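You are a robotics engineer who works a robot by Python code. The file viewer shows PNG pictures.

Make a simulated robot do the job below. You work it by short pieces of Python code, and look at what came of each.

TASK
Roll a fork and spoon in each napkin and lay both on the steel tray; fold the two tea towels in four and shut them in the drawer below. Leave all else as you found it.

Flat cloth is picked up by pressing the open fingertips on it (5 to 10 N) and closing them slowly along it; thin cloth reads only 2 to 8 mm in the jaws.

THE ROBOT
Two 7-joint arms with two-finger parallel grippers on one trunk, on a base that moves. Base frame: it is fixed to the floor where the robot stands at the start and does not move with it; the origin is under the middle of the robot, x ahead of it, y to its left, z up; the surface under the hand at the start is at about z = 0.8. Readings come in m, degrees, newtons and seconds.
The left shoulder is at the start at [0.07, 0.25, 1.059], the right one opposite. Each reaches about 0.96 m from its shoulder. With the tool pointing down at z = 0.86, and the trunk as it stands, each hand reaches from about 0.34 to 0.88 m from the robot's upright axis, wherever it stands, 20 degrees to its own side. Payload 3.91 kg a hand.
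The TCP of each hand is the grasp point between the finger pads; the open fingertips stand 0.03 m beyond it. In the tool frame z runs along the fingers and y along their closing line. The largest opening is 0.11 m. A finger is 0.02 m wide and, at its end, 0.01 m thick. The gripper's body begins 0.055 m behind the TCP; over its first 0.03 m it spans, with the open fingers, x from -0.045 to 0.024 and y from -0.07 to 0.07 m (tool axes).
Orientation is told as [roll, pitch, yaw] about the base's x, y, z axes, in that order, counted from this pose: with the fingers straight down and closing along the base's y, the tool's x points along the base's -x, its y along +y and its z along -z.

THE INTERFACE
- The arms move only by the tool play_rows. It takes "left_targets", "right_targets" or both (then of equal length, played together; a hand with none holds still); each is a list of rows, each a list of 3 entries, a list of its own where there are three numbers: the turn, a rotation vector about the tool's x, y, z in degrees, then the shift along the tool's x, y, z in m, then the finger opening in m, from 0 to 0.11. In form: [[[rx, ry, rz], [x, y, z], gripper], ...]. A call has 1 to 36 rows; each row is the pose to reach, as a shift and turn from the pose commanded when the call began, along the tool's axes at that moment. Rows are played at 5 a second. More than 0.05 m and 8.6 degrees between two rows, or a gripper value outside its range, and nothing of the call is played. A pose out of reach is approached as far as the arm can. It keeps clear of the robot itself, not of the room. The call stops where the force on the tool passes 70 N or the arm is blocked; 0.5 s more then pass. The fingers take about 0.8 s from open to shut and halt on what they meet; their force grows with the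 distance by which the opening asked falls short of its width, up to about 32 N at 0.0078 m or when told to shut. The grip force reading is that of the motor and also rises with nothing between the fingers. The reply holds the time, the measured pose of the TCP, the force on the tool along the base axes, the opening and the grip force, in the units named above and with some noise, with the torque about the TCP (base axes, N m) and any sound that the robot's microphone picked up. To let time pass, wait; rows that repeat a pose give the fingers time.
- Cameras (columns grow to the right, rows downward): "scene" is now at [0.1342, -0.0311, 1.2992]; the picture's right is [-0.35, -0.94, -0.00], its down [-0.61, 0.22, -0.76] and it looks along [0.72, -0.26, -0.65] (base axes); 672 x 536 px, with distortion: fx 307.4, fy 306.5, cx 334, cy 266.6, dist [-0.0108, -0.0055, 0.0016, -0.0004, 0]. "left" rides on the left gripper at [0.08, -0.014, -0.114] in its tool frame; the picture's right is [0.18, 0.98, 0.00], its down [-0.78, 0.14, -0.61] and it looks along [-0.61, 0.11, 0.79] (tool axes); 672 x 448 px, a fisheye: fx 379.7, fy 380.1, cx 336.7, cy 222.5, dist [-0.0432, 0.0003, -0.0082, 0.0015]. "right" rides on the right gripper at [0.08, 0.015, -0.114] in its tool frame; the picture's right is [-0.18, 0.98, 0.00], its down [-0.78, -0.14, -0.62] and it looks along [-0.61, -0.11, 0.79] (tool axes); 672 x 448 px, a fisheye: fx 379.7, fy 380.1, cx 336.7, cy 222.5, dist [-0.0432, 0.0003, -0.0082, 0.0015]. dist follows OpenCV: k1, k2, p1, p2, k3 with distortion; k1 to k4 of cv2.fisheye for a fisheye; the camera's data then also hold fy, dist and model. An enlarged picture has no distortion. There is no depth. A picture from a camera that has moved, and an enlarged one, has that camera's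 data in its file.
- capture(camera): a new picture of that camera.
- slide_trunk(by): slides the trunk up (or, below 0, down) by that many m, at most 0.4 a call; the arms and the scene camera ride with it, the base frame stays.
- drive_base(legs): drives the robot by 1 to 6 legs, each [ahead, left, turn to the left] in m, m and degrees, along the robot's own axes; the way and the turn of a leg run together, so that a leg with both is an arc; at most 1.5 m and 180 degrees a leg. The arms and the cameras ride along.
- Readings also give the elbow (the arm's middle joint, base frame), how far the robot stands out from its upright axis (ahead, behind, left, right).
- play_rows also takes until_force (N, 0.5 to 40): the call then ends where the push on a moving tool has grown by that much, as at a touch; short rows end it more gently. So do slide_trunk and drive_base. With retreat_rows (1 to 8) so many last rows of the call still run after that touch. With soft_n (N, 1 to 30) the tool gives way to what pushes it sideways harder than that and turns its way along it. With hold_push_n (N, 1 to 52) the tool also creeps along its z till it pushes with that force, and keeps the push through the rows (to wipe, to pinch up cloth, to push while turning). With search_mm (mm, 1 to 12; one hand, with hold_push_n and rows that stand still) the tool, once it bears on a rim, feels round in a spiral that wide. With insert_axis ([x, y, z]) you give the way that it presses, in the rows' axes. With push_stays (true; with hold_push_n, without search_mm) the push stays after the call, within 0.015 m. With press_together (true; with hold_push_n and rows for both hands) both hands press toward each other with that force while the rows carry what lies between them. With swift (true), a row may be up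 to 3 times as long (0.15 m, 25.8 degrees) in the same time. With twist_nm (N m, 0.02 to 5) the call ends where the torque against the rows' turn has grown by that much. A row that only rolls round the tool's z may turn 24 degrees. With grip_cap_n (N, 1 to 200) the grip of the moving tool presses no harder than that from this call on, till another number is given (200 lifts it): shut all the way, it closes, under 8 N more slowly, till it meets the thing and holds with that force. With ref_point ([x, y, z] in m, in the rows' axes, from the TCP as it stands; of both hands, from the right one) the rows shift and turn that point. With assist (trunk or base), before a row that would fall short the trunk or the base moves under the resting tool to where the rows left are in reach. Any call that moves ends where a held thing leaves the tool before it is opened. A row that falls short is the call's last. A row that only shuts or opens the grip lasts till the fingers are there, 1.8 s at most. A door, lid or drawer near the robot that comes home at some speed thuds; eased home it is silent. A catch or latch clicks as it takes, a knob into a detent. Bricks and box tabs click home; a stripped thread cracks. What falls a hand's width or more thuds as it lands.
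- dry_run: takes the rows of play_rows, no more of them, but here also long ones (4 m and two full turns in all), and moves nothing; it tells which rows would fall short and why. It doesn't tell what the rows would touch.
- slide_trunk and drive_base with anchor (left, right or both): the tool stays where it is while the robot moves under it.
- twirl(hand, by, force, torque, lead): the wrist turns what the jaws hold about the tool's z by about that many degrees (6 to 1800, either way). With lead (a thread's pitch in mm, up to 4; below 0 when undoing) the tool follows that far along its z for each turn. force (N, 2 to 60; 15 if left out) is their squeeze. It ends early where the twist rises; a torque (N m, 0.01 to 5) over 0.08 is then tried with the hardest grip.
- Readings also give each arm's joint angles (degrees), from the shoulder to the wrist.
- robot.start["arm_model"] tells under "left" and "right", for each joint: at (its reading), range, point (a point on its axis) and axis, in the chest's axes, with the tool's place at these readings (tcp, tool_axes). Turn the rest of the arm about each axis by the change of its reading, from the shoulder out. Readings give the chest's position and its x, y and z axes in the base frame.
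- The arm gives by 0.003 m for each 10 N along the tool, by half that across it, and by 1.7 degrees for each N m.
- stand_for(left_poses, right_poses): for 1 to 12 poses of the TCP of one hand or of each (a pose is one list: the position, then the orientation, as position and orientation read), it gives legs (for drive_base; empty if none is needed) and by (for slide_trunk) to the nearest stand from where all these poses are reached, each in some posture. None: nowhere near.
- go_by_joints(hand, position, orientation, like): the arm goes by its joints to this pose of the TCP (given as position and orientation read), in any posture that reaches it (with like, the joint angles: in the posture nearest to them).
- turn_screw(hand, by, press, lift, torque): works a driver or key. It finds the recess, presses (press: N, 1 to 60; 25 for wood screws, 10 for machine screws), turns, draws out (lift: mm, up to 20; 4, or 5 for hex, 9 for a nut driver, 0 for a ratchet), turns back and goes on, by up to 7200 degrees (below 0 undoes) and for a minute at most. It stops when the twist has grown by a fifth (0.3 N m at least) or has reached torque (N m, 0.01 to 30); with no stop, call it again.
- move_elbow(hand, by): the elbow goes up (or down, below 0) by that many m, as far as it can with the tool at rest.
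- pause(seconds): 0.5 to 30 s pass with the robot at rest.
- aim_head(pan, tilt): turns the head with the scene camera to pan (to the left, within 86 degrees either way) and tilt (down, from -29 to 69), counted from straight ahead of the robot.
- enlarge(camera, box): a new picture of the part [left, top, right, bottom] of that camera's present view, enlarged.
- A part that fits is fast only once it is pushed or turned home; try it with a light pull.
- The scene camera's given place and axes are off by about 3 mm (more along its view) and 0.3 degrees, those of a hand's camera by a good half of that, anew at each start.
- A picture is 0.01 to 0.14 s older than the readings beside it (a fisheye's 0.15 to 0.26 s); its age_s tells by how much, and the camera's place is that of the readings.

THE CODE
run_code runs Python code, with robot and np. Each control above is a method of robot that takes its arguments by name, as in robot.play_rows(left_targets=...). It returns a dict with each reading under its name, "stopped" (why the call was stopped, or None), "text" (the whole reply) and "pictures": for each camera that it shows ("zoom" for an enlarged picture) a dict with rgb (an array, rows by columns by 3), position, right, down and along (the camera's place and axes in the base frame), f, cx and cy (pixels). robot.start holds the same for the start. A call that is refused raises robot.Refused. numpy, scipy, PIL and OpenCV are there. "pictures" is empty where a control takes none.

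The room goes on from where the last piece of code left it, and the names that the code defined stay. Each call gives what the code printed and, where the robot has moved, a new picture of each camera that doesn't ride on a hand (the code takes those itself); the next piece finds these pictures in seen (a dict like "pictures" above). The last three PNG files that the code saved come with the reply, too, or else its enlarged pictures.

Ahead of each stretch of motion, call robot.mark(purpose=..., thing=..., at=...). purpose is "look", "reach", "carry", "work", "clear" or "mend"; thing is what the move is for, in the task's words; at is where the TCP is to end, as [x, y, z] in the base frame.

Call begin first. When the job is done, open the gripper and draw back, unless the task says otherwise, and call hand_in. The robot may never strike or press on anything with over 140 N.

Request:
begin()

```text
The code runs in /workdir/runs/start0.
time: 0.0
left_position: [0.6514, 0.0745, 1.0424]
left_orientation: [-0.1, 0.4, 0.0]
left_ft_force: [0.0, 0.0, 0.0]
left_ft_torque: [0.0, 0.0, 0.0]
left_opening: 0.1101
left_gripper_force: 0.1
left_joint angles: [108.1, 20.6, -91.9, 76.7, 105.8, -98.1, 56.9]
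left_elbow: [0.4329, 0.3718, 1.177]
right_position: [0.4016, -0.4179, 1.0372]
right_orientation: [0.0, -0.4, -0.1]
right_ft_force: [0.0, 0.0, 0.0]
right_ft_torque: [0.0, 0.0, 0.0]
right_opening: 0.1101
right_gripper_force: 0.1
right_joint angles: [155.1, 79.7, -131.0, 122.9, -69.2, 103.8, -138.0]
right_elbow: [0.118, -0.641, 1.1319]
trunk travel left (down, up): [-0.494, 0.446]
robot x, y, heading: [-0.0011, 0.0017, -0.3]
stands out: [0.7, 0.29, 0.44, 0.72]
chest position: [0.0038, -0.0014, 1.0586]
chest axes: [[1.0, 0.0, -0.0035], [0.0, 1.0, 0.0013], [0.0035, -0.0013, 1.0]]
head pan, tilt: [-20.2, 40.2]
at 0 s; pictures: scene
```

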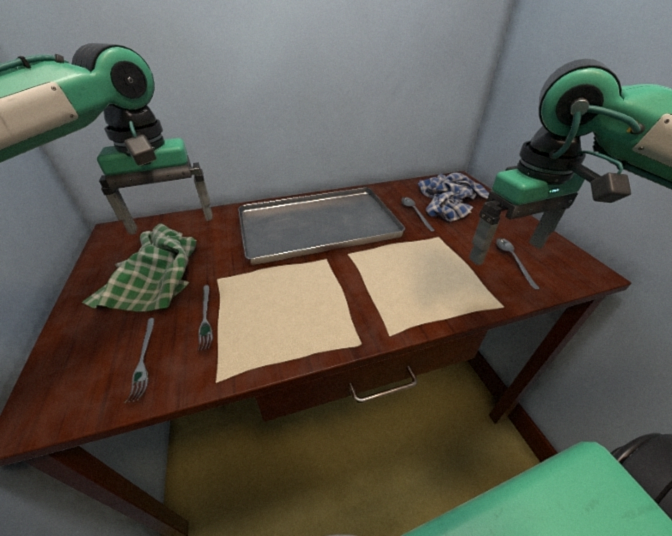

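```python
import numpy as np, cv2, json
from PIL import Image
s=robot.start
print(s.keys())
print({k:(v if k!='rgb' else v.shape) for k,v in s['pictures']['scene'].items()})
print(json.dumps(s['arm_model'],default=str)[:3000])
def save(pic,name,scale=1):
    im=Image.fromarray(pic['rgb'] if isinstance(pic,dict) else pic)
    if scale!=1: im=im.resize((int(im.width*scale),int(im.height*scale)),Image.BICUBIC)
    im.save(name)
save(s['pictures']['scene'],'s0.png',2)
r=robot.capture(camera='left'); L0=r['pictures']['left']; save(L0,'l0.png',1.5)
r=robot.capture(camera='right'); R0=r['pictures']['right']; save(R0,'r0.png',1.5)
print({k:(v if k!='rgb' else v.shape) for k,v in L0.items()})
print(r['text'])
```

```text
dict_keys(['stopped', 'text', 'time', 'left_position', 'left_orientation', 'left_ft_force', 'left_ft_torque', 'left_opening', 'left_gripper_force', 'left_joint angles', 'left_elbow', 'right_position', 'right_orientation', 'right_ft_force', 'right_ft_torque', 'right_opening', 'right_gripper_force', 'right_joint angles', 'right_elbow', 'trunk travel left (down, up)', 'robot x, y, heading', 'stands out', 'chest position', 'chest axes', 'head pan, tilt', 'pictures', 'arm_model'])
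{'position': array([ 0.1342, -0.0311,  1.2992]), 'right': array([-3.452e-01, -9.385e-01, -1.000e-04]), 'down': array([-0.6079,  0.2236, -0.7619]), 'along': array([ 0.7151, -0.2629, -0.6477]), 'f': 307.4, 'cx': 334.0, 'cy': 266.6, 'fy': 306.5, 'dist': array([-0.0108, -0.0055,  0.0016, -0.0004,  0.    ]), 'model': 'radial', 'age_s': 0.131, 'rgb': (536, 672, 3)}
{"left": {"at": [108.1, 20.63, -91.91, 76.68, 105.84, -98.13, 56.89], "range": [[-66.0, 170.0], [-23.0, 147.0], [-147.0, 147.0], [2.0, 144.0], [-164.0, 164.0], [-115.0, 115.0], [-172.0, 172.0]], "point": [[0.0663, 0.1758, 0.0003], [0.0663, 0.2514, 0.0002], [0.173, 0.2937, 0.0354], [0.4287, 0.3738, 0.1191], [0.5083, 0.2868, 0.1417], [0.6442, 0.0783, 0.1783], [0.6442, 0.078, 0.1233]], "axis": [[0.0, -1.0, 0.0013], [-0.3139, 0.0013, 0.9495], [-0.8886, -0.3527, -0.2933], [0.3026, 0.0299, -0.9527], [-0.5401, 0.8289, -0.1456], [-0.8381, -0.5455, 0.0032], [0.0004, 0.0053, 1.0]], "slides": [false, false, false, false, false, false, false], "tcp": [0.6441, 0.0773, -0.0116], "tool_axes": [[-1.0, 0.0009, 0.0004], [0.0009, 1.0, -0.0053], [-0.0004, -0.0053, -1.0]]}, "right": {"at": [155.08, 79.72, -130.98, 122.94, -69.21, 103.84, -138.02], "range": [[-66.0, 170.0], [-23.0, 147.0], [-147.0, 147.0], [2.0, 144.0], [-164.0, 164.0], [-115.0, 115.0], [-172.0, 172.0]], "point": [[0.0663, -0.173, 0.0008], [0.0663, -0.2486, 0.0009], [0.0753, -0.3666, 0.0205], [0.1143, -0.6394, 0.0743], [0.2107, -0.5776, 0.1106], [0.3919, -0.4145, 0.1728], [0.3926, -0.4147, 0.1178]], "axis": [[0.0, -1.0, 0.0013], [0.9084, -0.0006, -0.4182], [0.0747, -0.9837, 0.1635], [-0.4159, 0.1183, 0.9017], [0.7201, 0.6484, 0.2471], [-0.6669, 0.7451, -0.0117], [0.0138, -0.0033, -0.9999]], "slides": [false, false, false, false, false, false, false], "tcp": [0.3945, -0.4151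, -0.0172], "tool_axes": [[-0.9999, 0.0025, -0.0138], [0.0026, 1.0, -0.0033], [0.0138, -0.0033, -0.9999]]}}
{'position': array([0.5734, 0.0605, 1.1571]), 'right': array([-0.1784,  0.9839, -0.0017]), 'down': array([0.781 , 0.1426, 0.608 ]), 'along': array([ 0.5985,  0.1072, -0.7939]), 'f': 379.7, 'cx': 336.7, 'cy': 222.5, 'fy': 380.1, 'dist': array([-0.0432,  0.0003, -0.0082,  0.0015]), 'model': 'fisheye', 'age_s': 0.16, 'rgb': (448, 672, 3)}
taken
at 0 s; pictures: s0.png, l0.png, r0.png
```

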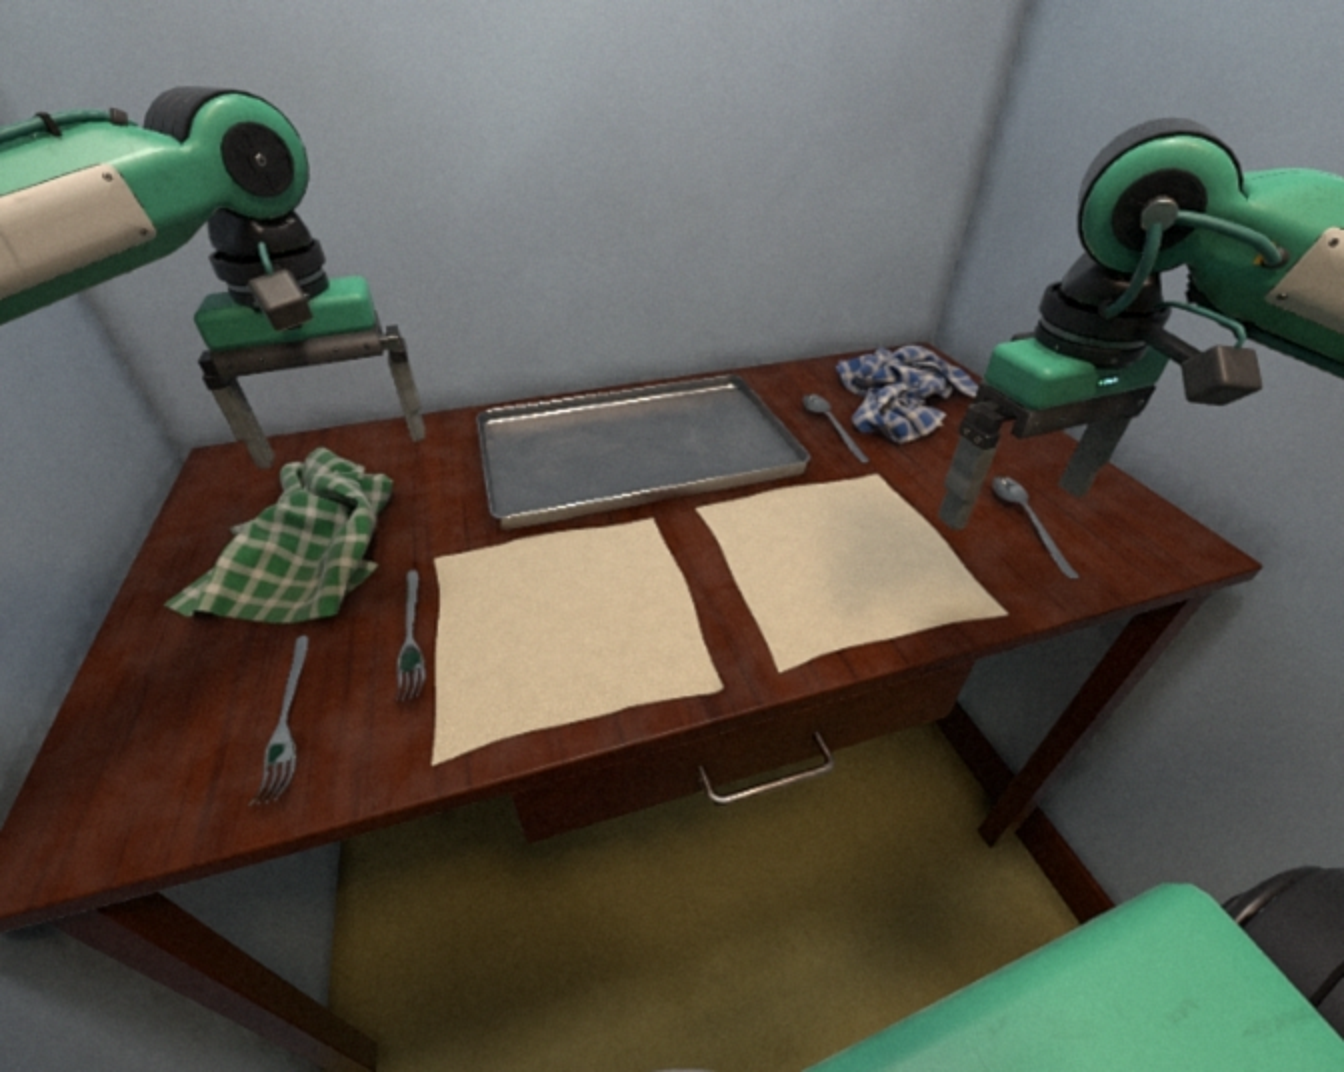

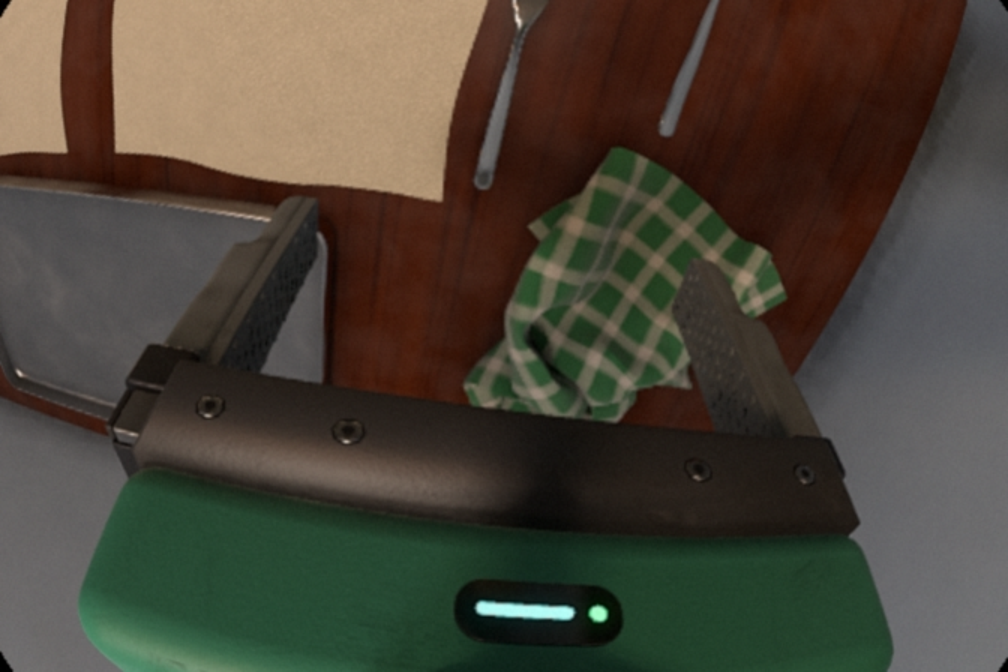

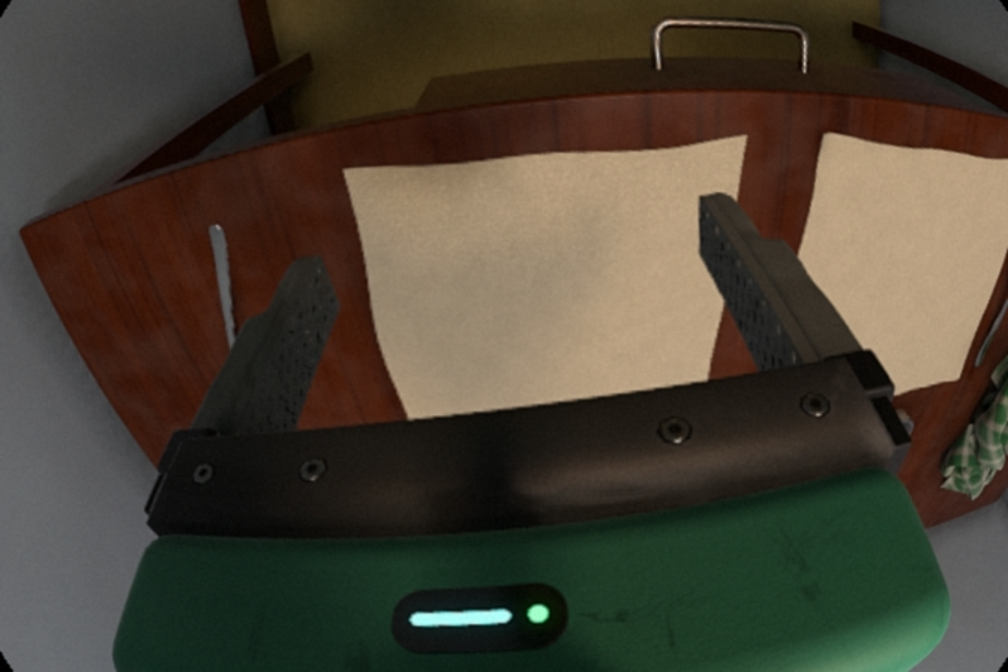

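```python
from scipy.spatial.transform import Rotation as Rot
def camK(p):
    return np.array([[p['f'],0,p['cx']],[0,p.get('fy',p['f']),p['cy']],[0,0,1.]])
def camR(p):
    R=np.array([p['right'],p['down'],p['along']],float)
    u,_,vt=np.linalg.svd(R); return u@vt
def proj(p,X):
    X=np.asarray(X,float).reshape(-1,3)
    c=(X-np.array(p['position']))@camR(p).T
    m=p.get('model'); d=p.get('dist')
    fx=p['f'];fy=p.get('fy',fx)
    if m=='fisheye':
        r=np.hypot(c[:,0],c[:,1])+1e-12; th=np.arctan2(r,c[:,2])
        td=th*(1+d[0]*th**2+d[1]*th**4+d[2]*th**6+d[3]*th**8)
        x=td*c[:,0]/r;y=td*c[:,1]/r
        bad=th>1.4
    else:
        z=np.where(c[:,2]>1e-6,c[:,2],1e-6)
        x=c[:,0]/z;y=c[:,1]/z
        bad=(c[:,2]<=1e-6)|(x*x+y*y>3.5)
        if d is not None and m is not None:
            r2=x*x+y*y; k=1+d[0]*r2+d[1]*r2**2+d[4]*r2**3
            x,y=x*k+2*d[2]*x*y+d[3]*(r2+2*x*x), y*k+d[2]*(r2+2*y*y)+2*d[3]*x*y
    uv=np.stack([fx*x+p['cx'],fy*y+p['cy']],1); uv[bad]=-1e4
    return uv
def ray(p,uv):
    uv=np.asarray(uv,float).reshape(-1,1,2)
    m=p.get('model')
    if m=='fisheye': n=cv2.fisheye.undistortPoints(uv,camK(p),np.array(p['dist'],float))
    elif m is not None and p.get('dist') is not None: n=cv2.undistortPoints(uv,camK(p),np.array(p['dist'],float))
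    else: n=cv2.undistortPoints(uv,camK(p),None)
    n=n.reshape(-1,2); d=np.c_[n,np.ones(len(n))]@camR(p)
    return d/np.linalg.norm(d,axis=1,keepdims=True)
def onz(p,uv,z):
    d=ray(p,uv);o=np.array(p['position']); t=(z-o[2])/d[:,2]
    return (o+d*t[:,None]).squeeze()
def tri(*obs):
    A=np.zeros((3,3));b=np.zeros(3)
    for p,uv in obs:
        d=ray(p,uv)[0];M=np.eye(3)-np.outer(d,d);A+=M;b+=M@np.array(p['position'])
    X=np.linalg.solve(A,b)
    err=[np.linalg.norm(np.cross(ray(p,uv)[0],X-np.array(p['position']))) for p,uv in obs]
    return X.round(4),np.round(err,4)
def topview(p,z,xr=(0.3,1.05),yr=(-0.95,0.55),ppm=900,grid=0.1,name=None,lab=True):
    H=int((xr[1]-xr[0])*ppm);W=int((yr[1]-yr[0])*ppm)
    xs=xr[1]-(np.arange(H)+.5)/ppm; ys=yr[1]-(np.arange(W)+.5)/ppm
    XX,YY=np.meshgrid(xs,ys,indexing='ij')
    uv=proj(p,np.c_[XX.ravel(),YY.ravel(),np.full(XX.size,z)]).reshape(H,W,2).astype(np.float32)
    im=cv2.remap(p['rgb'],uv[...,0],uv[...,1],cv2.INTER_CUBIC)
    if grid:
        ov=im.copy()
        for x in np.arange(np.ceil(xr[0]/grid-1e-6)*grid,xr[1],grid):
            v=int(round((xr[1]-x)*ppm-.5));cv2.line(ov,(0,v),(W,v),(0,255,255),1)
        for y in np.arange(np.ceil(yr[0]/grid-1e-6)*grid,yr[1],grid):
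            u=int(round((yr[1]-y)*ppm-.5));cv2.line(ov,(u,0),(u,H),(0,255,255),1)
        im=cv2.addWeighted(im,.72,ov,.28,0)
        for x in np.arange(np.ceil(xr[0]/grid-1e-6)*grid,xr[1],grid):
            v=int((xr[1]-x)*ppm);cv2.putText(im,'%.2f'%x,(2,v-2),cv2.FONT_HERSHEY_SIMPLEX,.42,(255,255,0),1,cv2.LINE_AA)
        for y in np.arange(np.ceil(yr[0]/grid-1e-6)*grid,yr[1],grid):
            u=int((yr[1]-y)*ppm);cv2.putText(im,'%.2f'%y,(u+2,12),cv2.FONT_HERSHEY_SIMPLEX,.42,(255,255,0),1,cv2.LINE_AA)
    if name: Image.fromarray(im).save(name)
    return im
S0=s['pictures']['scene']
# napkin corners
print(tri((S0,(436/2,558/2)),(L0,(443/1.5,201/1.5))))
print(tri((S0,(654/2,519/2)),(L0,(114/1.5,153/1.5))))
print(tri((S0,(697/2,508/2)),(L0,(67/1.5,153/1.5))))
print(tri((S0,(779/2,671/2)),(R0,(747/1.5,135/1.5))))
print(tri((S0,(1007/2,613/2)),(R0,(343/1.5,169/1.5))))
print(tri((S0,(723/2,688/2)),(R0,(825/1.5,132/1.5))))
print('table corner',tri((S0,(1261/2,567/2)),(R0,(21/1.5,231/1.5))))
print('handle',tri((S0,(720/2,800/2)),(R0,(802/1.5,30/1.5))),tri((S0,(830/2,765/2)),(R0,(660/1.5,26/1.5))))
print('handle root',tri((S0,(702/2,769/2)),(R0,(804/1.5,71/1.5))),tri((S0,(817/2,735/2)),(R0,(658/1.5,68/1.5))))
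topview(S0,0.8,name='t0.png');
```

```text
(array([0.7386, 0.0447, 0.7992]), array([0.0018, 0.0018]))
(array([ 0.725 , -0.2288,  0.7941]), array([0.0001, 0.0001]))
(array([ 0.7261, -0.2892,  0.7937]), array([0.0014, 0.0014]))
(array([ 0.4511, -0.2632,  0.8017]), array([0.0029, 0.0029]))
(array([ 0.4343, -0.5359,  0.7984]), array([0.0019, 0.0019]))
(array([ 0.4501, -0.2017,  0.8051]), array([0.0032, 0.0032]))
table corner (array([ 0.3923, -0.9085,  0.7817]), array([0.0012, 0.0012]))
handle (array([ 0.3886, -0.1752,  0.719 ]), array([0.0047, 0.0047])) (array([ 0.3851, -0.2971,  0.7128]), array([0.004, 0.004]))
handle root (array([ 0.426 , -0.1724,  0.7151]), array([0.0046, 0.0046])) (array([ 0.4197, -0.3024,  0.713 ]), array([0.0041, 0.0041]))
at 0 s; pictures: t0.png
```

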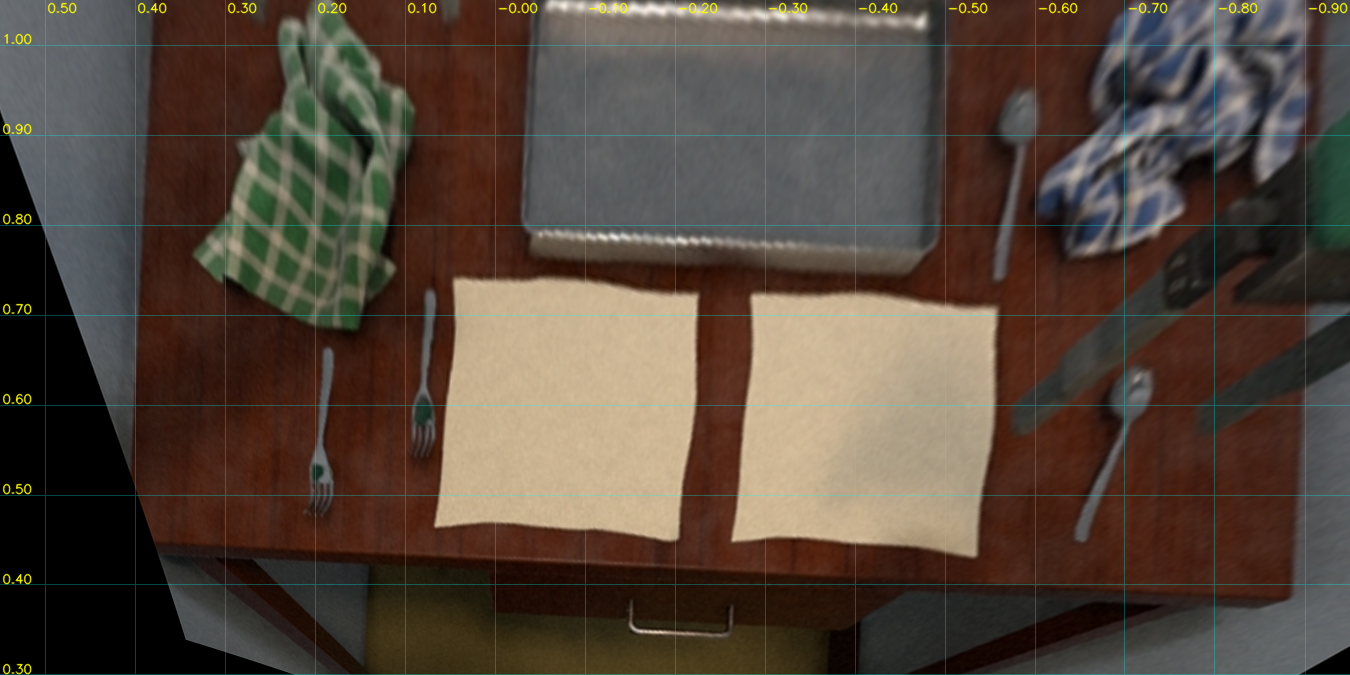

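```python
def zoom(box,name=None,cam='scene'):
    r=robot.enlarge(camera=cam,box=list(map(int,box))); p=r['pictures']['zoom']
    if name: save(p,name)
    return p
Zg=zoom([70,205,230,330],'zg.png')
Zb=zoom([390,155,510,245],'zb.png')
print({k:(v if k!='rgb' else v.shape) for k,v in Zg.items()})
topview(S0,0.8,xr=(0.3,1.25),yr=(-1.0,0.5),name='t0.png');
```

```text
{'position': array([ 0.1342, -0.0311,  1.2992]), 'right': array([-3.452e-01, -9.385e-01, -1.000e-04]), 'down': array([-0.6079,  0.2236, -0.7619]), 'along': array([ 0.7151, -0.2629, -0.6477]), 'f': 1266.9, 'cx': 1100.7, 'cy': 266.8, 'age_s': 0.131, 'rgb': (538, 672, 3)}
at 0 s; pictures: zg.png, zb.png, t0.png
```

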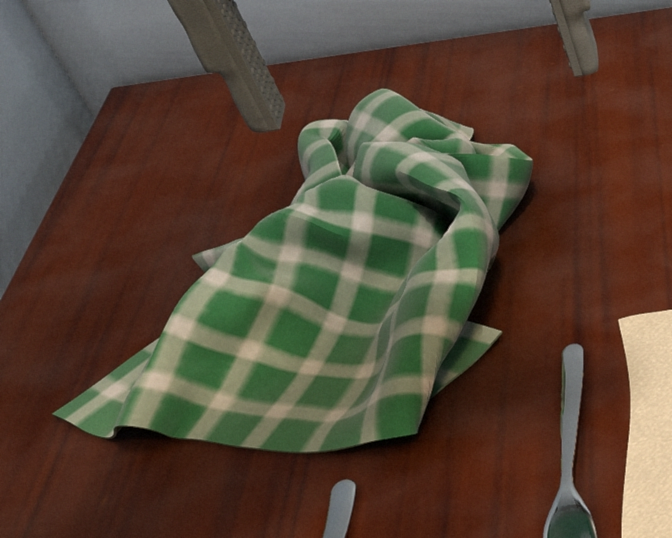

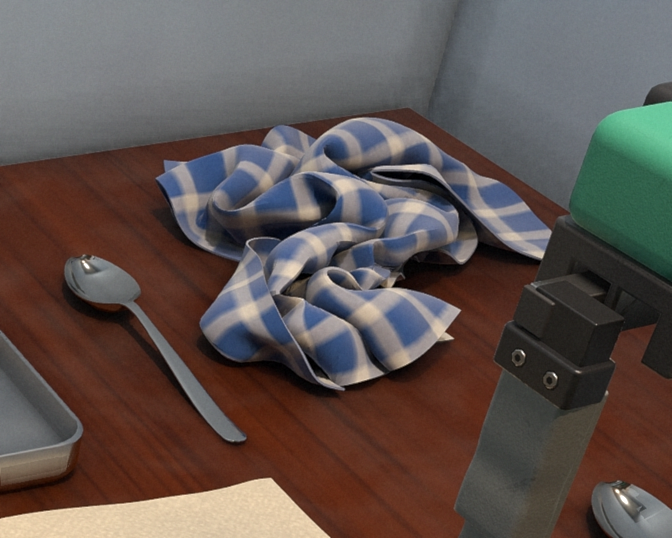

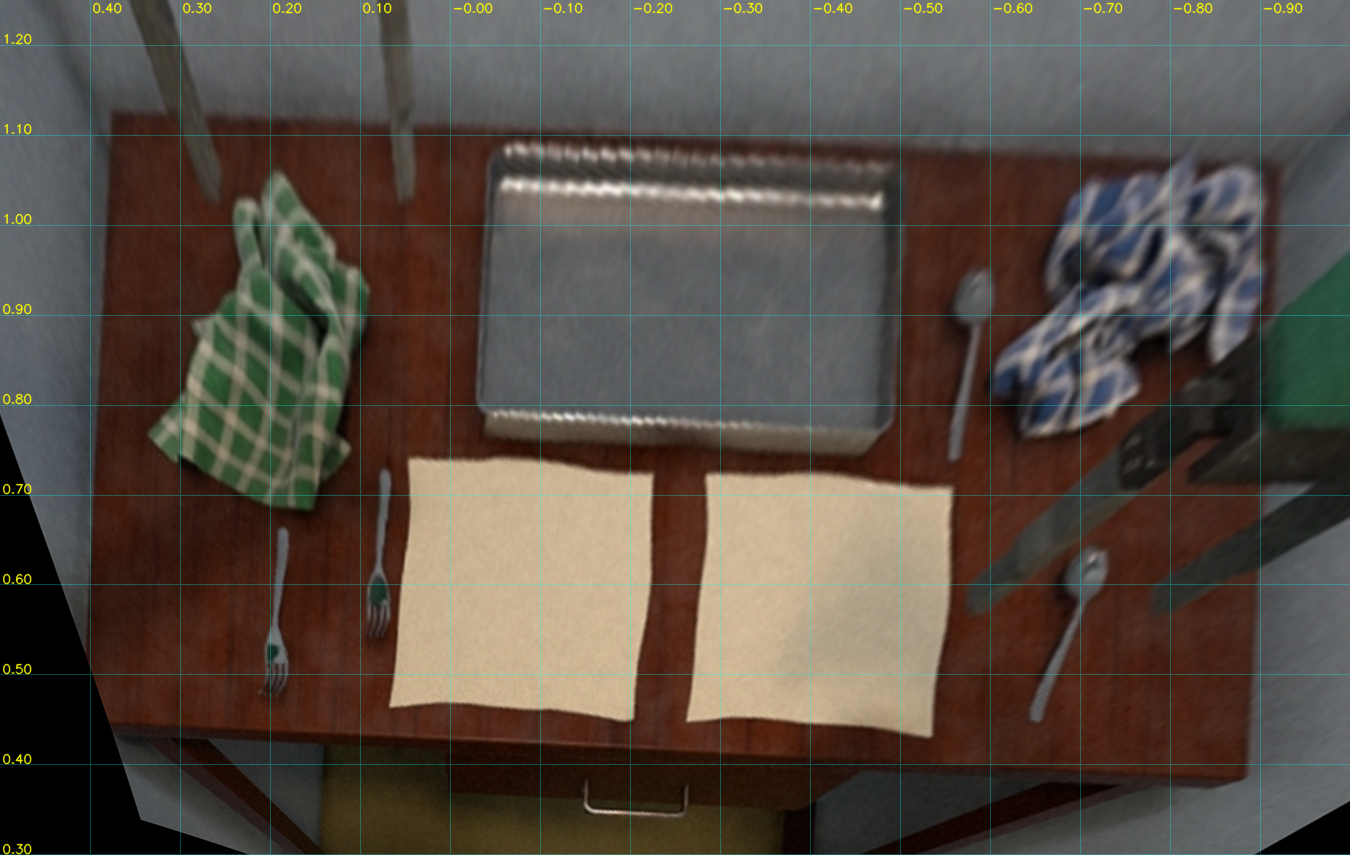

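```python
print('right wall floor line',onz(S0,[(940/2,725/2),(1085/2,925/2)],0))
print('left wall floor line',onz(S0,[(340/2,845/2),(329/2,1000/2)],0))
print('leg foot',onz(S0,[(990/2,845/2)],0))
# vertical corner lines of the room: azimuth
for uv in [(1030/2,5/2),(945/2,310/2),(75/2,300/2),(180/2,445/2)]:
    d=ray(S0,uv)[0]; 
    for X in (1.10,1.15):
        t=(X-S0['position'][0])/d[0]; print(uv,X,(S0['position']+d*t).round(3))
Zf=zoom([105,275,235,415],'zf.png')
Zs=zoom([470,220,570,305],'zs.png')
Zd=zoom([240,310,520,440],'zd.png')
```

```text
right wall floor line [[ 0.67849239 -0.92427627  0.        ]
 [ 0.2314989  -0.9013467   0.        ]]
left wall floor line [[0.87337955 0.41323063 0.        ]
 [0.5978587  0.42404062 0.        ]]
leg foot [ 0.41295475 -0.8372622   0.        ]
(515.0, 2.5) 1.1 [ 1.1   -0.981  1.323]
(515.0, 2.5) 1.15 [ 1.15  -1.03   1.324]
(472.5, 155.0) 1.1 [ 1.1   -0.983  0.844]
(472.5, 155.0) 1.15 [ 1.15  -1.032  0.821]
(37.5, 150.0) 1.1 [1.1   0.397 1.037]
(37.5, 150.0) 1.15 [1.15  0.419 1.023]
(90.0, 222.5) 1.1 [1.1   0.377 0.82 ]
(90.0, 222.5) 1.15 [1.15  0.398 0.795]
at 0 s; pictures: zf.png, zs.png, zd.png
```

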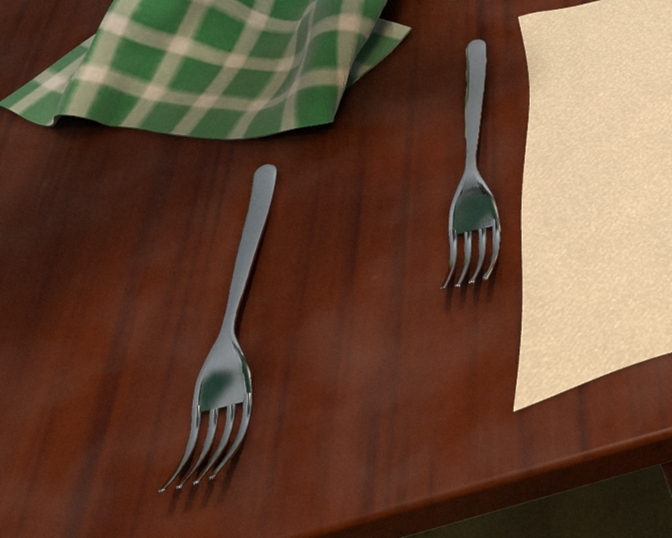

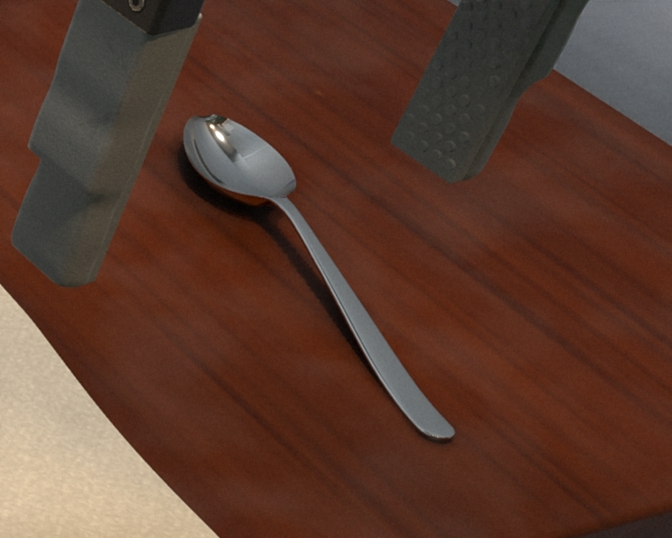

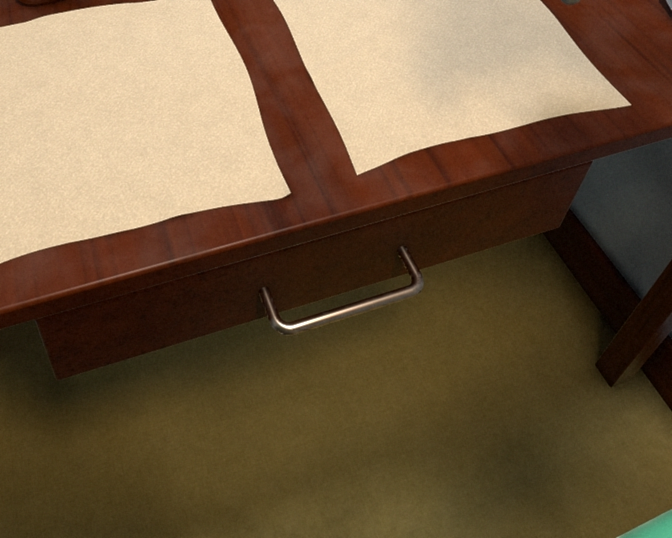

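```python
from scipy.optimize import least_squares
AM=s['arm_model']
R0T=np.diag([-1.,1.,-1.])
def rpy2R(o): return Rot.from_euler('xyz',o,degrees=True).as_matrix()@R0T
def R2rpy(R): return Rot.from_matrix(R@R0T.T).as_euler('xyz',degrees=True)
def fk(h,q):
    m=AM[h];R=np.eye(3);t=np.zeros(3);pts=[]
    for i in range(7):
        a=np.array(m['axis'][i]);a=a/np.linalg.norm(a);p=np.array(m['point'][i])
        pts.append(R@p+t)
        Ri=Rot.from_rotvec(a*np.radians(q[i]-m['at'][i])).as_matrix()
        t=R@(p-Ri@p)+t;R=R@Ri
    return R@np.array(m['tcp'])+t, R@np.array(m['tool_axes']).T, np.array(pts)
ST=dict(s)
def upd(r):
    for k,v in r.items():
        if k not in('pictures',): ST[k]=v
    return r
def chest():
    return np.array(ST['chest position']),np.array(ST['chest axes']).T
for h in('left','right'):
    p,R,pts=fk(h,ST[h+'_joint angles']);c,Rc=chest()
    print(h,(Rc@p+c).round(4),R2rpy(Rc@R).round(1),(Rc@pts[3]+c).round(3))
def rel_row(p0,R0,p,R,g):
    return [Rot.from_matrix(R0.T@R).as_rotvec(degrees=True).tolist(),(R0.T@(np.array(p)-p0)).tolist(),float(g)]
p0=np.array(ST['right_position']);R0_=rpy2R(ST['right_orientation'])
r=robot.dry_run(right_targets=[rel_row(p0,R0_,[0.54,-0.68,0.83],rpy2R([0,0,-20]),0.05)])
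print(r)
r=robot.stand_for(right_poses=[[0.85,-0.575,0.83,0,0,0],[0.54,-0.68,0.83,0,0,-20],[0.6,-0.1,0.83,0,0,0]],left_poses=[[0.6,0.19,0.83,0,0,0],[0.6,-0.41,0.83,0,0,0]])
print(r)
```

```text
left [0.6478 0.0755 1.0448] [-0.2  0.2 -0.1] [0.433 0.372 1.177]
right [ 0.3985 -0.4165  1.0396] [-0.1 -0.6 -0.2] [ 0.118 -0.641  1.132]
{'stopped': None, 'text': 'every row is in reach', 'every row is in reach': '', 'pictures': {}}
{'stopped': None, 'text': 'legs: [[0.225, -0.15, 0.0]]\nby: 0.0', 'legs': [[0.225, -0.15, 0.0]], 'by': 0.0, 'pictures': {}}
at 0 s; pictures: scene
```

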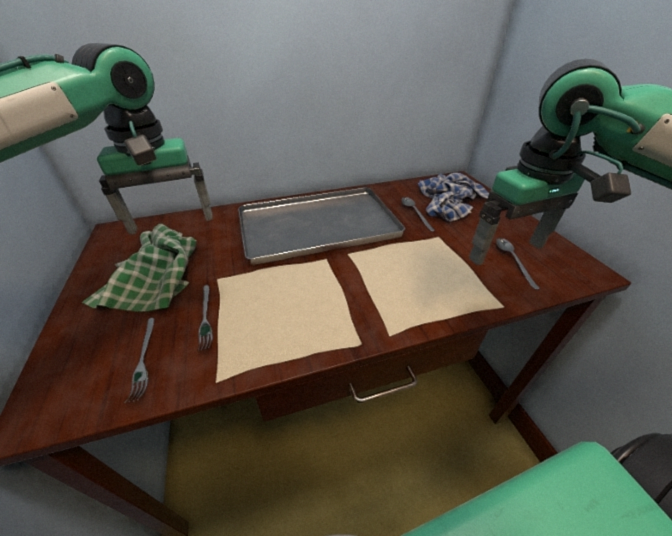

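```python
from scipy.ndimage import gaussian_filter1d
from scipy.spatial.transform import Slerp
TIP=0.03
GR={'left':0.11,'right':0.11}
def cur(h):
    R=rpy2R(ST[h+'_orientation']);p=np.array(ST[h+'_position'],float)
    return p+R[:,2]*TIP,R
def asR(o): 
    o=np.asarray(o,float); return o if o.shape==(3,3) else rpy2R(o)
def plan(v=0.04,w=7.0,sig=0.8,gs=0.03,minseg=0.5,durs=None,**W):
    """W[h]=list of (tip,orient,grip) ; None keeps the previous value. returns dict h-> list (tip,R,g)"""
    K={}
    for h,wp in W.items():
        p,R=cur(h);k=[(p,R,GR[h])]
        for a in wp:
            k.append((k[-1][0] if a[0] is None else np.array(a[0],float),k[-1][1] if a[1] is None else asR(a[1]),k[-1][2] if a[2] is None else a[2]))
        K[h]=k
    n=len(next(iter(K.values())))-1
    D=[]
    for i in range(n):
        d=minseg
        for k in K.values():
            a,b=k[i],k[i+1]
            ang=np.degrees(Rot.from_matrix(a[1].T@b[1]).magnitude())
            dt=np.linalg.norm((b[0]-b[1][:,2]*TIP)-(a[0]-a[1][:,2]*TIP))
            vv=v[i] if np.ndim(v) else v
            d=max(d,np.linalg.norm(b[0]-a[0])/vv,dt/vv,ang/w,abs(b[2]-a[2])/gs)
        if durs is not None and durs[i]: d=max(d,durs[i])
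        D.append(d)
    T=np.r_[0,np.cumsum(D)];pad=1.6*sig
    N=int(np.ceil(T[-1]+2*pad-1e-6));sub=20
    tt=np.linspace(-pad,T[-1]+pad,N*sub+1);tc=np.clip(tt,0,T[-1])
    out={}
    for h,k in K.items():
        P=np.array([np.interp(tc,T,[a[0][j] for a in k]) for j in range(3)]).T
        G=np.interp(tc,T,[a[2] for a in k])
        Q=Slerp(T,Rot.from_matrix([a[1] for a in k]))(tc).as_quat()
        for i in range(1,len(Q)):
            if Q[i]@Q[i-1]<0:Q[i]*=-1
        if sig>0:
            P=gaussian_filter1d(P,sig*sub,axis=0,mode='nearest');Q=gaussian_filter1d(Q,sig*sub,axis=0,mode='nearest')
        L=[(P[i*sub],Rot.from_quat(Q[i*sub]).as_matrix(),G[i*sub]) for i in range(1,N+1)]
        L[-1]=k[-1]
        out[h]=L
    return out
def torows(h,L,base=None):
    t,R=cur(h) if base is None else base[:2]
    p0=t-R[:,2]*TIP
    return [rel_row(p0,R,a[0]-a[1][:,2]*TIP,a[1],min(0.11,max(0,a[2]))) for a in L]
def show(r=None):
    if r is not None: print('stopped:',r.get('stopped'),'| t',r.get('time'))
    for h in('left','right'):
        t,R=cur(h)
        print(h,'tip',t.round(4),'rpy',ST[h+'_orientation'],'F',ST[h+'_ft_force'],'open',ST[h+'_opening'],'gf',ST[h+'_gripper_force'],'\n    q',ST[h+'_joint angles'],'elbow',ST[h+'_elbow'])
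    print('base',ST['robot x, y, heading'],'chest',ST['chest position'],'out',ST['stands out'])
    if r is not None:
        known=set(s.keys())
        ex={k:v for k,v in r.items() if k not in known}
        if ex: print(ex)
def play(PL,quiet=False,**kw):
    n=len(next(iter(PL.values())));i=0;r=None
    nch=int(np.ceil(n/36));sz=int(np.ceil(n/nch))
    while i<n:
        args={h+'_targets':torows(h,L[i:i+sz],None if i==0 else L[i-1]) for h,L in PL.items()}
        r=upd(robot.play_rows(**args,**kw))
        for h,L in PL.items(): GR[h]=L[min(i+sz,n)-1][2]
        i+=sz
        if r['stopped']: break
    if not quiet: show(r)
    return r
def dry(PL):
    n=len(next(iter(PL.values())));idx=np.unique(np.linspace(0,n-1,min(n,36)).round().astype(int))
    return robot.dry_run(**{h+'_targets':torows(h,[L[i] for i in idx]) for h,L in PL.items()})['text']
def jac(h,q):
    m=AM[h];R=np.eye(3);t=np.zeros(3);ax=[];pts=[]
    for i in range(7):
        a=np.array(m['axis'][i]);a=a/np.linalg.norm(a);p=np.array(m['point'][i])
        pts.append(R@p+t);ax.append(R@a)
        Ri=Rot.from_rotvec(a*np.radians(q[i]-m['at'][i])).as_matrix()
        t=R@(p-Ri@p)+t;R=R@Ri
    tcp=R@np.array(m['tcp'])+t;RT=R@np.array(m['tool_axes']).T
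    J=np.array([np.r_[np.cross(a,tcp-p),a] for a,p in zip(ax,pts)]).T
    return tcp,RT,np.array(pts),J
def predict(h,L,q=None,ch=None):
    c,Rc=chest() if ch is None else ch
    q=np.array(ST[h+'_joint angles'] if q is None else q,float);res=[]
    for tip,R,g in L:
        pt=Rc.T@(tip-R[:,2]*TIP-c);Rt=Rc.T@R
        for it in range(12):
            p,RT,pts,J=jac(h,q)
            e=np.r_[pt-p,Rot.from_matrix(Rt@RT.T).as_rotvec()]
            if np.linalg.norm(e)<1e-4:break
            q+=np.degrees(J.T@np.linalg.solve(J@J.T+1e-4*np.eye(6),e))*(0.5 if it<2 else 1)
        res.append((q.copy(),Rc@pts[3]+c,np.linalg.norm(e)))
    return res
def wallgap(p):
    return round(min((0.452-0.0436*p[0])-p[1],p[1]-(-0.895-0.0436*p[0])),3)
def check(PL):
    for h,L in PL.items():
        res=predict(h,L);E=np.array([a[1] for a in res]);Q=np.array([a[0] for a in res])
        print(h,len(L),'rows; end q',Q[-1].round(0),'elbow',E[-1].round(3),'min wall gap (centre)',min(wallgap(e) for e in E),'err',round(max(a[2] for a in res),4))
    print(dry(PL))
ZT=0.798
print('spoon',onz(Zs,(200,117),ZT+0.014),onz(Zs,(282,200),ZT+0.014),onz(Zs,(440,436),ZT+0.003))
Zr=zoom([100,130,210,260],'zr.png','right')
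Zn=zoom([335,225,515,345],'zn.png')
topview(Zn,ZT,xr=(0.38,0.78),yr=(-0.6,-0.2),ppm=2000,grid=0.05,name='tn.png');
```

```text
spoon [ 0.62941353 -0.69840664  0.812     ] [ 0.56984763 -0.68665299  0.812     ] [ 0.44725662 -0.64740174  0.801     ]
at 0 s; pictures: zr.png, zn.png, tn.png
```

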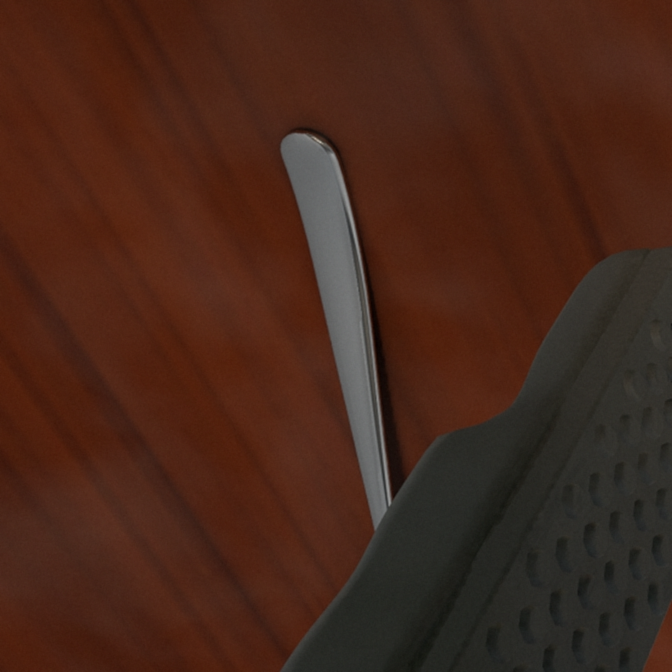

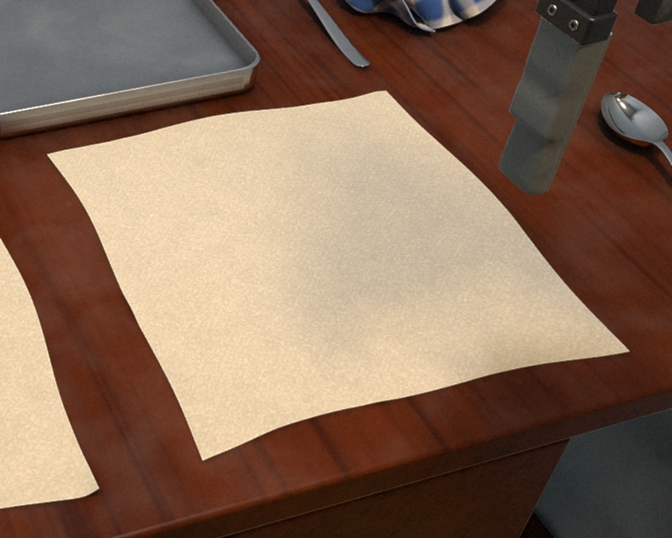

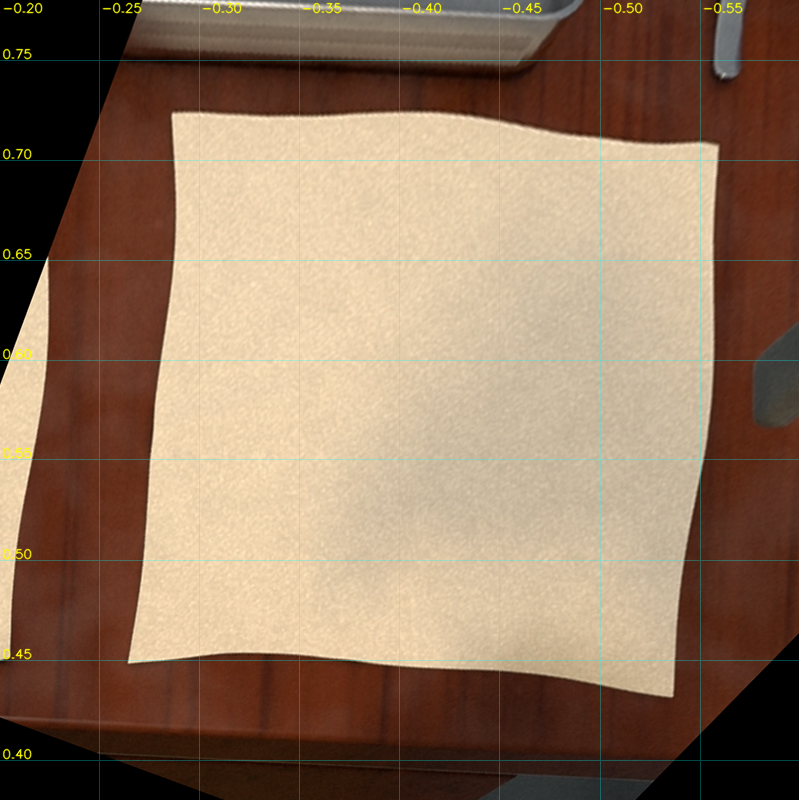

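```python
print(tri((Zs,(440,436)),(Zr,(303,133))))
PL=plan(right=[([0.535,-0.665,0.90],[0,0,-17],0.05),([0.543,-0.678,0.835],[0,0,-17],0.04)])
check(PL)
robot.mark(purpose='reach',thing='spoon',at=[0.543,-0.678,0.83])
r=play(PL)
def cap(cam,name=None,scale=1.5):
    p=robot.capture(camera=cam)['pictures'][cam]
    if name: save(p,name,scale)
    return p
R1=cap('right','r1.png')
topview(R1,ZT+0.008,xr=(0.42,0.68),yr=(-0.8,-0.56),ppm=3000,grid=0.02,name='tn.png');
```

```text
(array([ 0.452 , -0.6532,  0.7958]), array([0.0016, 0.0016]))
right 12 rows; end q [ 128.   73. -142.   74.  -75.   78. -168.] elbow [ 0.183 -0.628  1.126] min wall gap (centre) 0.255 err 0.0001
every row is in reach
stopped: None | t 3.4
left tip [0.6509 0.0743 1.0127] rpy [-0.1, 0.5, 0.0] F [0.2, -0.1, 0.4] open 0.1101 gf 0.0 
    q [108.1, 20.7, -91.9, 76.8, 105.9, -98.2, 56.9] elbow [0.4331, 0.373, 1.177]
right tip [ 0.5415 -0.6777  0.8368] rpy [0.2, -0.1, -17.1] F [-0.2, -0.4, -0.2] open 0.04 gf 0.1 
    q [113.6, 77.3, -119.8, 75.8, -83.4, 84.4, -166.0] elbow [0.1701, -0.6361, 1.0919]
base [-0.0011, 0.0017, -0.3] chest [0.0041, -0.0019, 1.059] out [0.7, 0.29, 0.44, 0.74]
{"right joints allow a turn about the tool's z of": [340.0, 0.0]}
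at 4 s; pictures: scene, r1.png, tn.png
```

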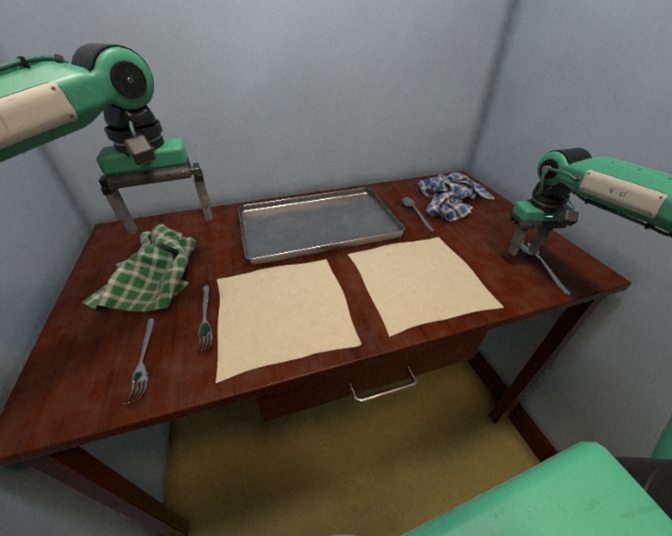

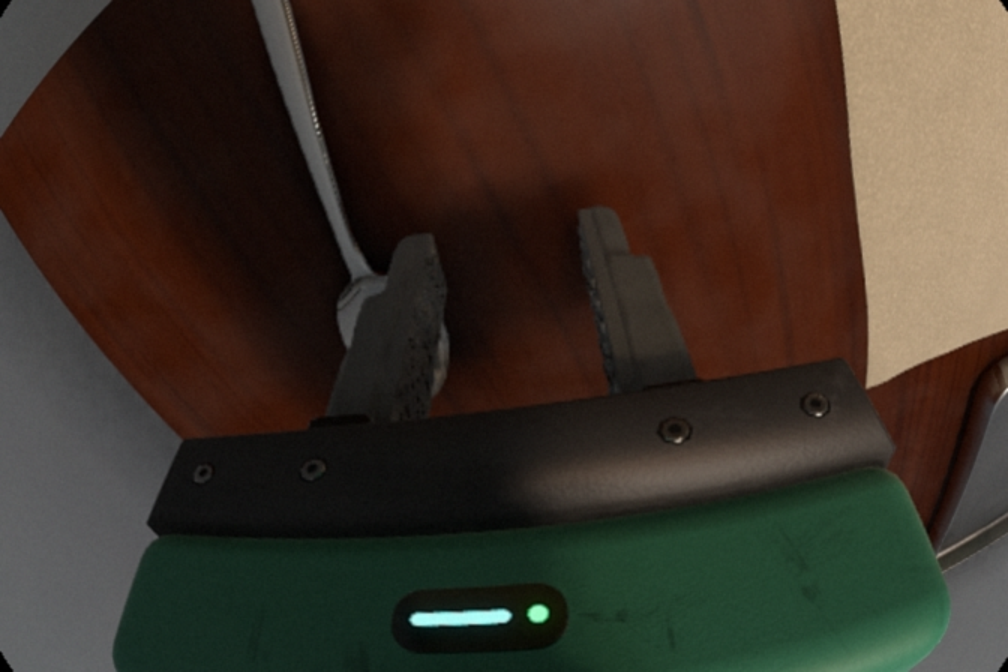

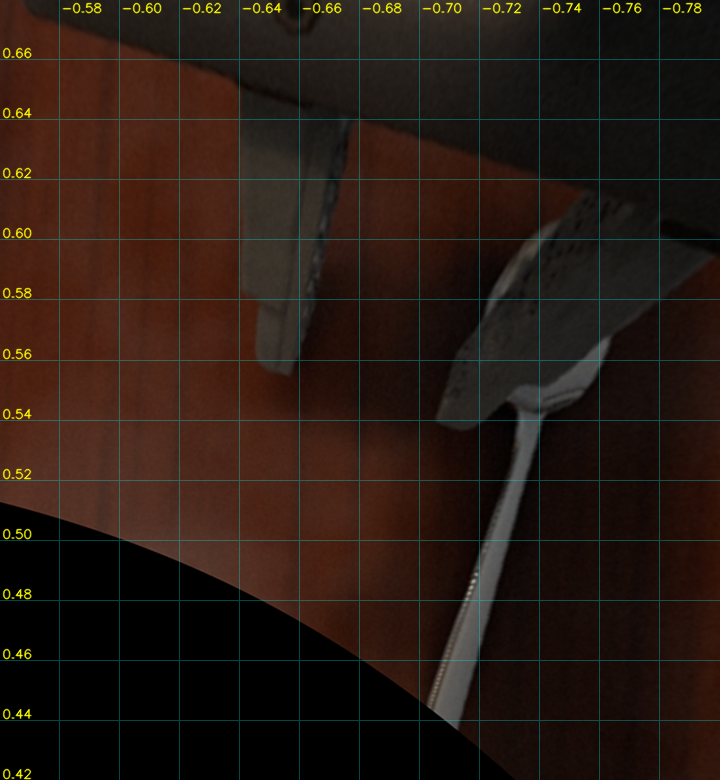

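```python
print(r['text'])
for a in PL['right']: print(a[0].round(3),R2rpy(a[1]).round(1),round(a[2],3))
S1=seen['scene']
Zs1=zoom([490,205,610,305],'zs.png')
print({k:v for k,v in S1.items() if k!='rgb'})
Zb=zoom([390,155,510,245],'zb.png')
```

```text
time: 3.4
left_position: [0.6512, 0.0744, 1.0427]
left_orientation: [-0.1, 0.5, 0.0]
left_ft_force: [0.2, -0.1, 0.4]
left_ft_torque: [0.01, 0.02, -0.01]
left_opening: 0.1101
left_gripper_force: 0.0
left_joint angles: [108.1, 20.7, -91.9, 76.8, 105.9, -98.2, 56.9]
left_elbow: [0.4331, 0.373, 1.177]
right_position: [0.5414, -0.6778, 0.8668]
right_orientation: [0.2, -0.1, -17.1]
right_ft_force: [-0.2, -0.4, -0.2]
right_ft_torque: [0.05, -0.02, -0.01]
right_opening: 0.04
right_gripper_force: 0.1
right_joint angles: [113.6, 77.3, -119.8, 75.8, -83.4, 84.4, -166.0]
right_elbow: [0.1701, -0.6361, 1.0919]
right joints allow a turn about the tool's z of: [340.0, 0.0]
trunk travel left (down, up): [-0.494, 0.446]
robot x, y, heading: [-0.0011, 0.0017, -0.3]
stands out: [0.7, 0.29, 0.44, 0.74]
chest position: [0.0041, -0.0019, 1.059]
chest axes: [[1.0, 0.0, -0.0038], [0.0, 1.0, 0.0018], [0.0038, -0.0018, 1.0]]
head pan, tilt: [-20.2, 40.2]
[ 0.405 -0.424  1.005] [ 0.  -0.4 -0.5] 0.11
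[ 0.415 -0.443  0.996] [ 0.  -0.4 -1.8] 0.105
[ 0.431 -0.473  0.984] [ 0.  -0.3 -3.8] 0.097
[ 0.449 -0.505  0.97 ] [ 0.  -0.3 -6. ] 0.089
[ 0.466 -0.537  0.956] [ 0.  -0.2 -8.2] 0.081
[ 0.483 -0.569  0.942] [  0.   -0.2 -10.4] 0.073
[ 0.501 -0.601  0.928] [  0.   -0.1 -12.6] 0.066
[ 0.517 -0.632  0.913] [  0.   -0.1 -14.7] 0.058
[ 0.531 -0.657  0.892] [  0.   -0.  -16.3] 0.05
[ 0.539 -0.671  0.864] [  0.   -0.  -16.9] 0.044
[ 0.542 -0.677  0.842] [  0.  -0. -17.] 0.04
[ 0.543 -0.678  0.835] [  0.   0. -17.] 0.04
{'position': array([ 0.1346, -0.0317,  1.2996]), 'right': array([-3.452e-01, -9.385e-01, -4.000e-04]), 'down': array([-0.6081,  0.224 , -0.7616]), 'along': array([ 0.7149, -0.2626, -0.648 ]), 'f': 307.4, 'cx': 334.0, 'cy': 266.6, 'fy': 306.5, 'dist': array([-0.0108, -0.0055,  0.0016, -0.0004,  0.    ]), 'model': 'radial', 'age_s': 0.106}
at 4 s; pictures: zs.png, zb.png
```

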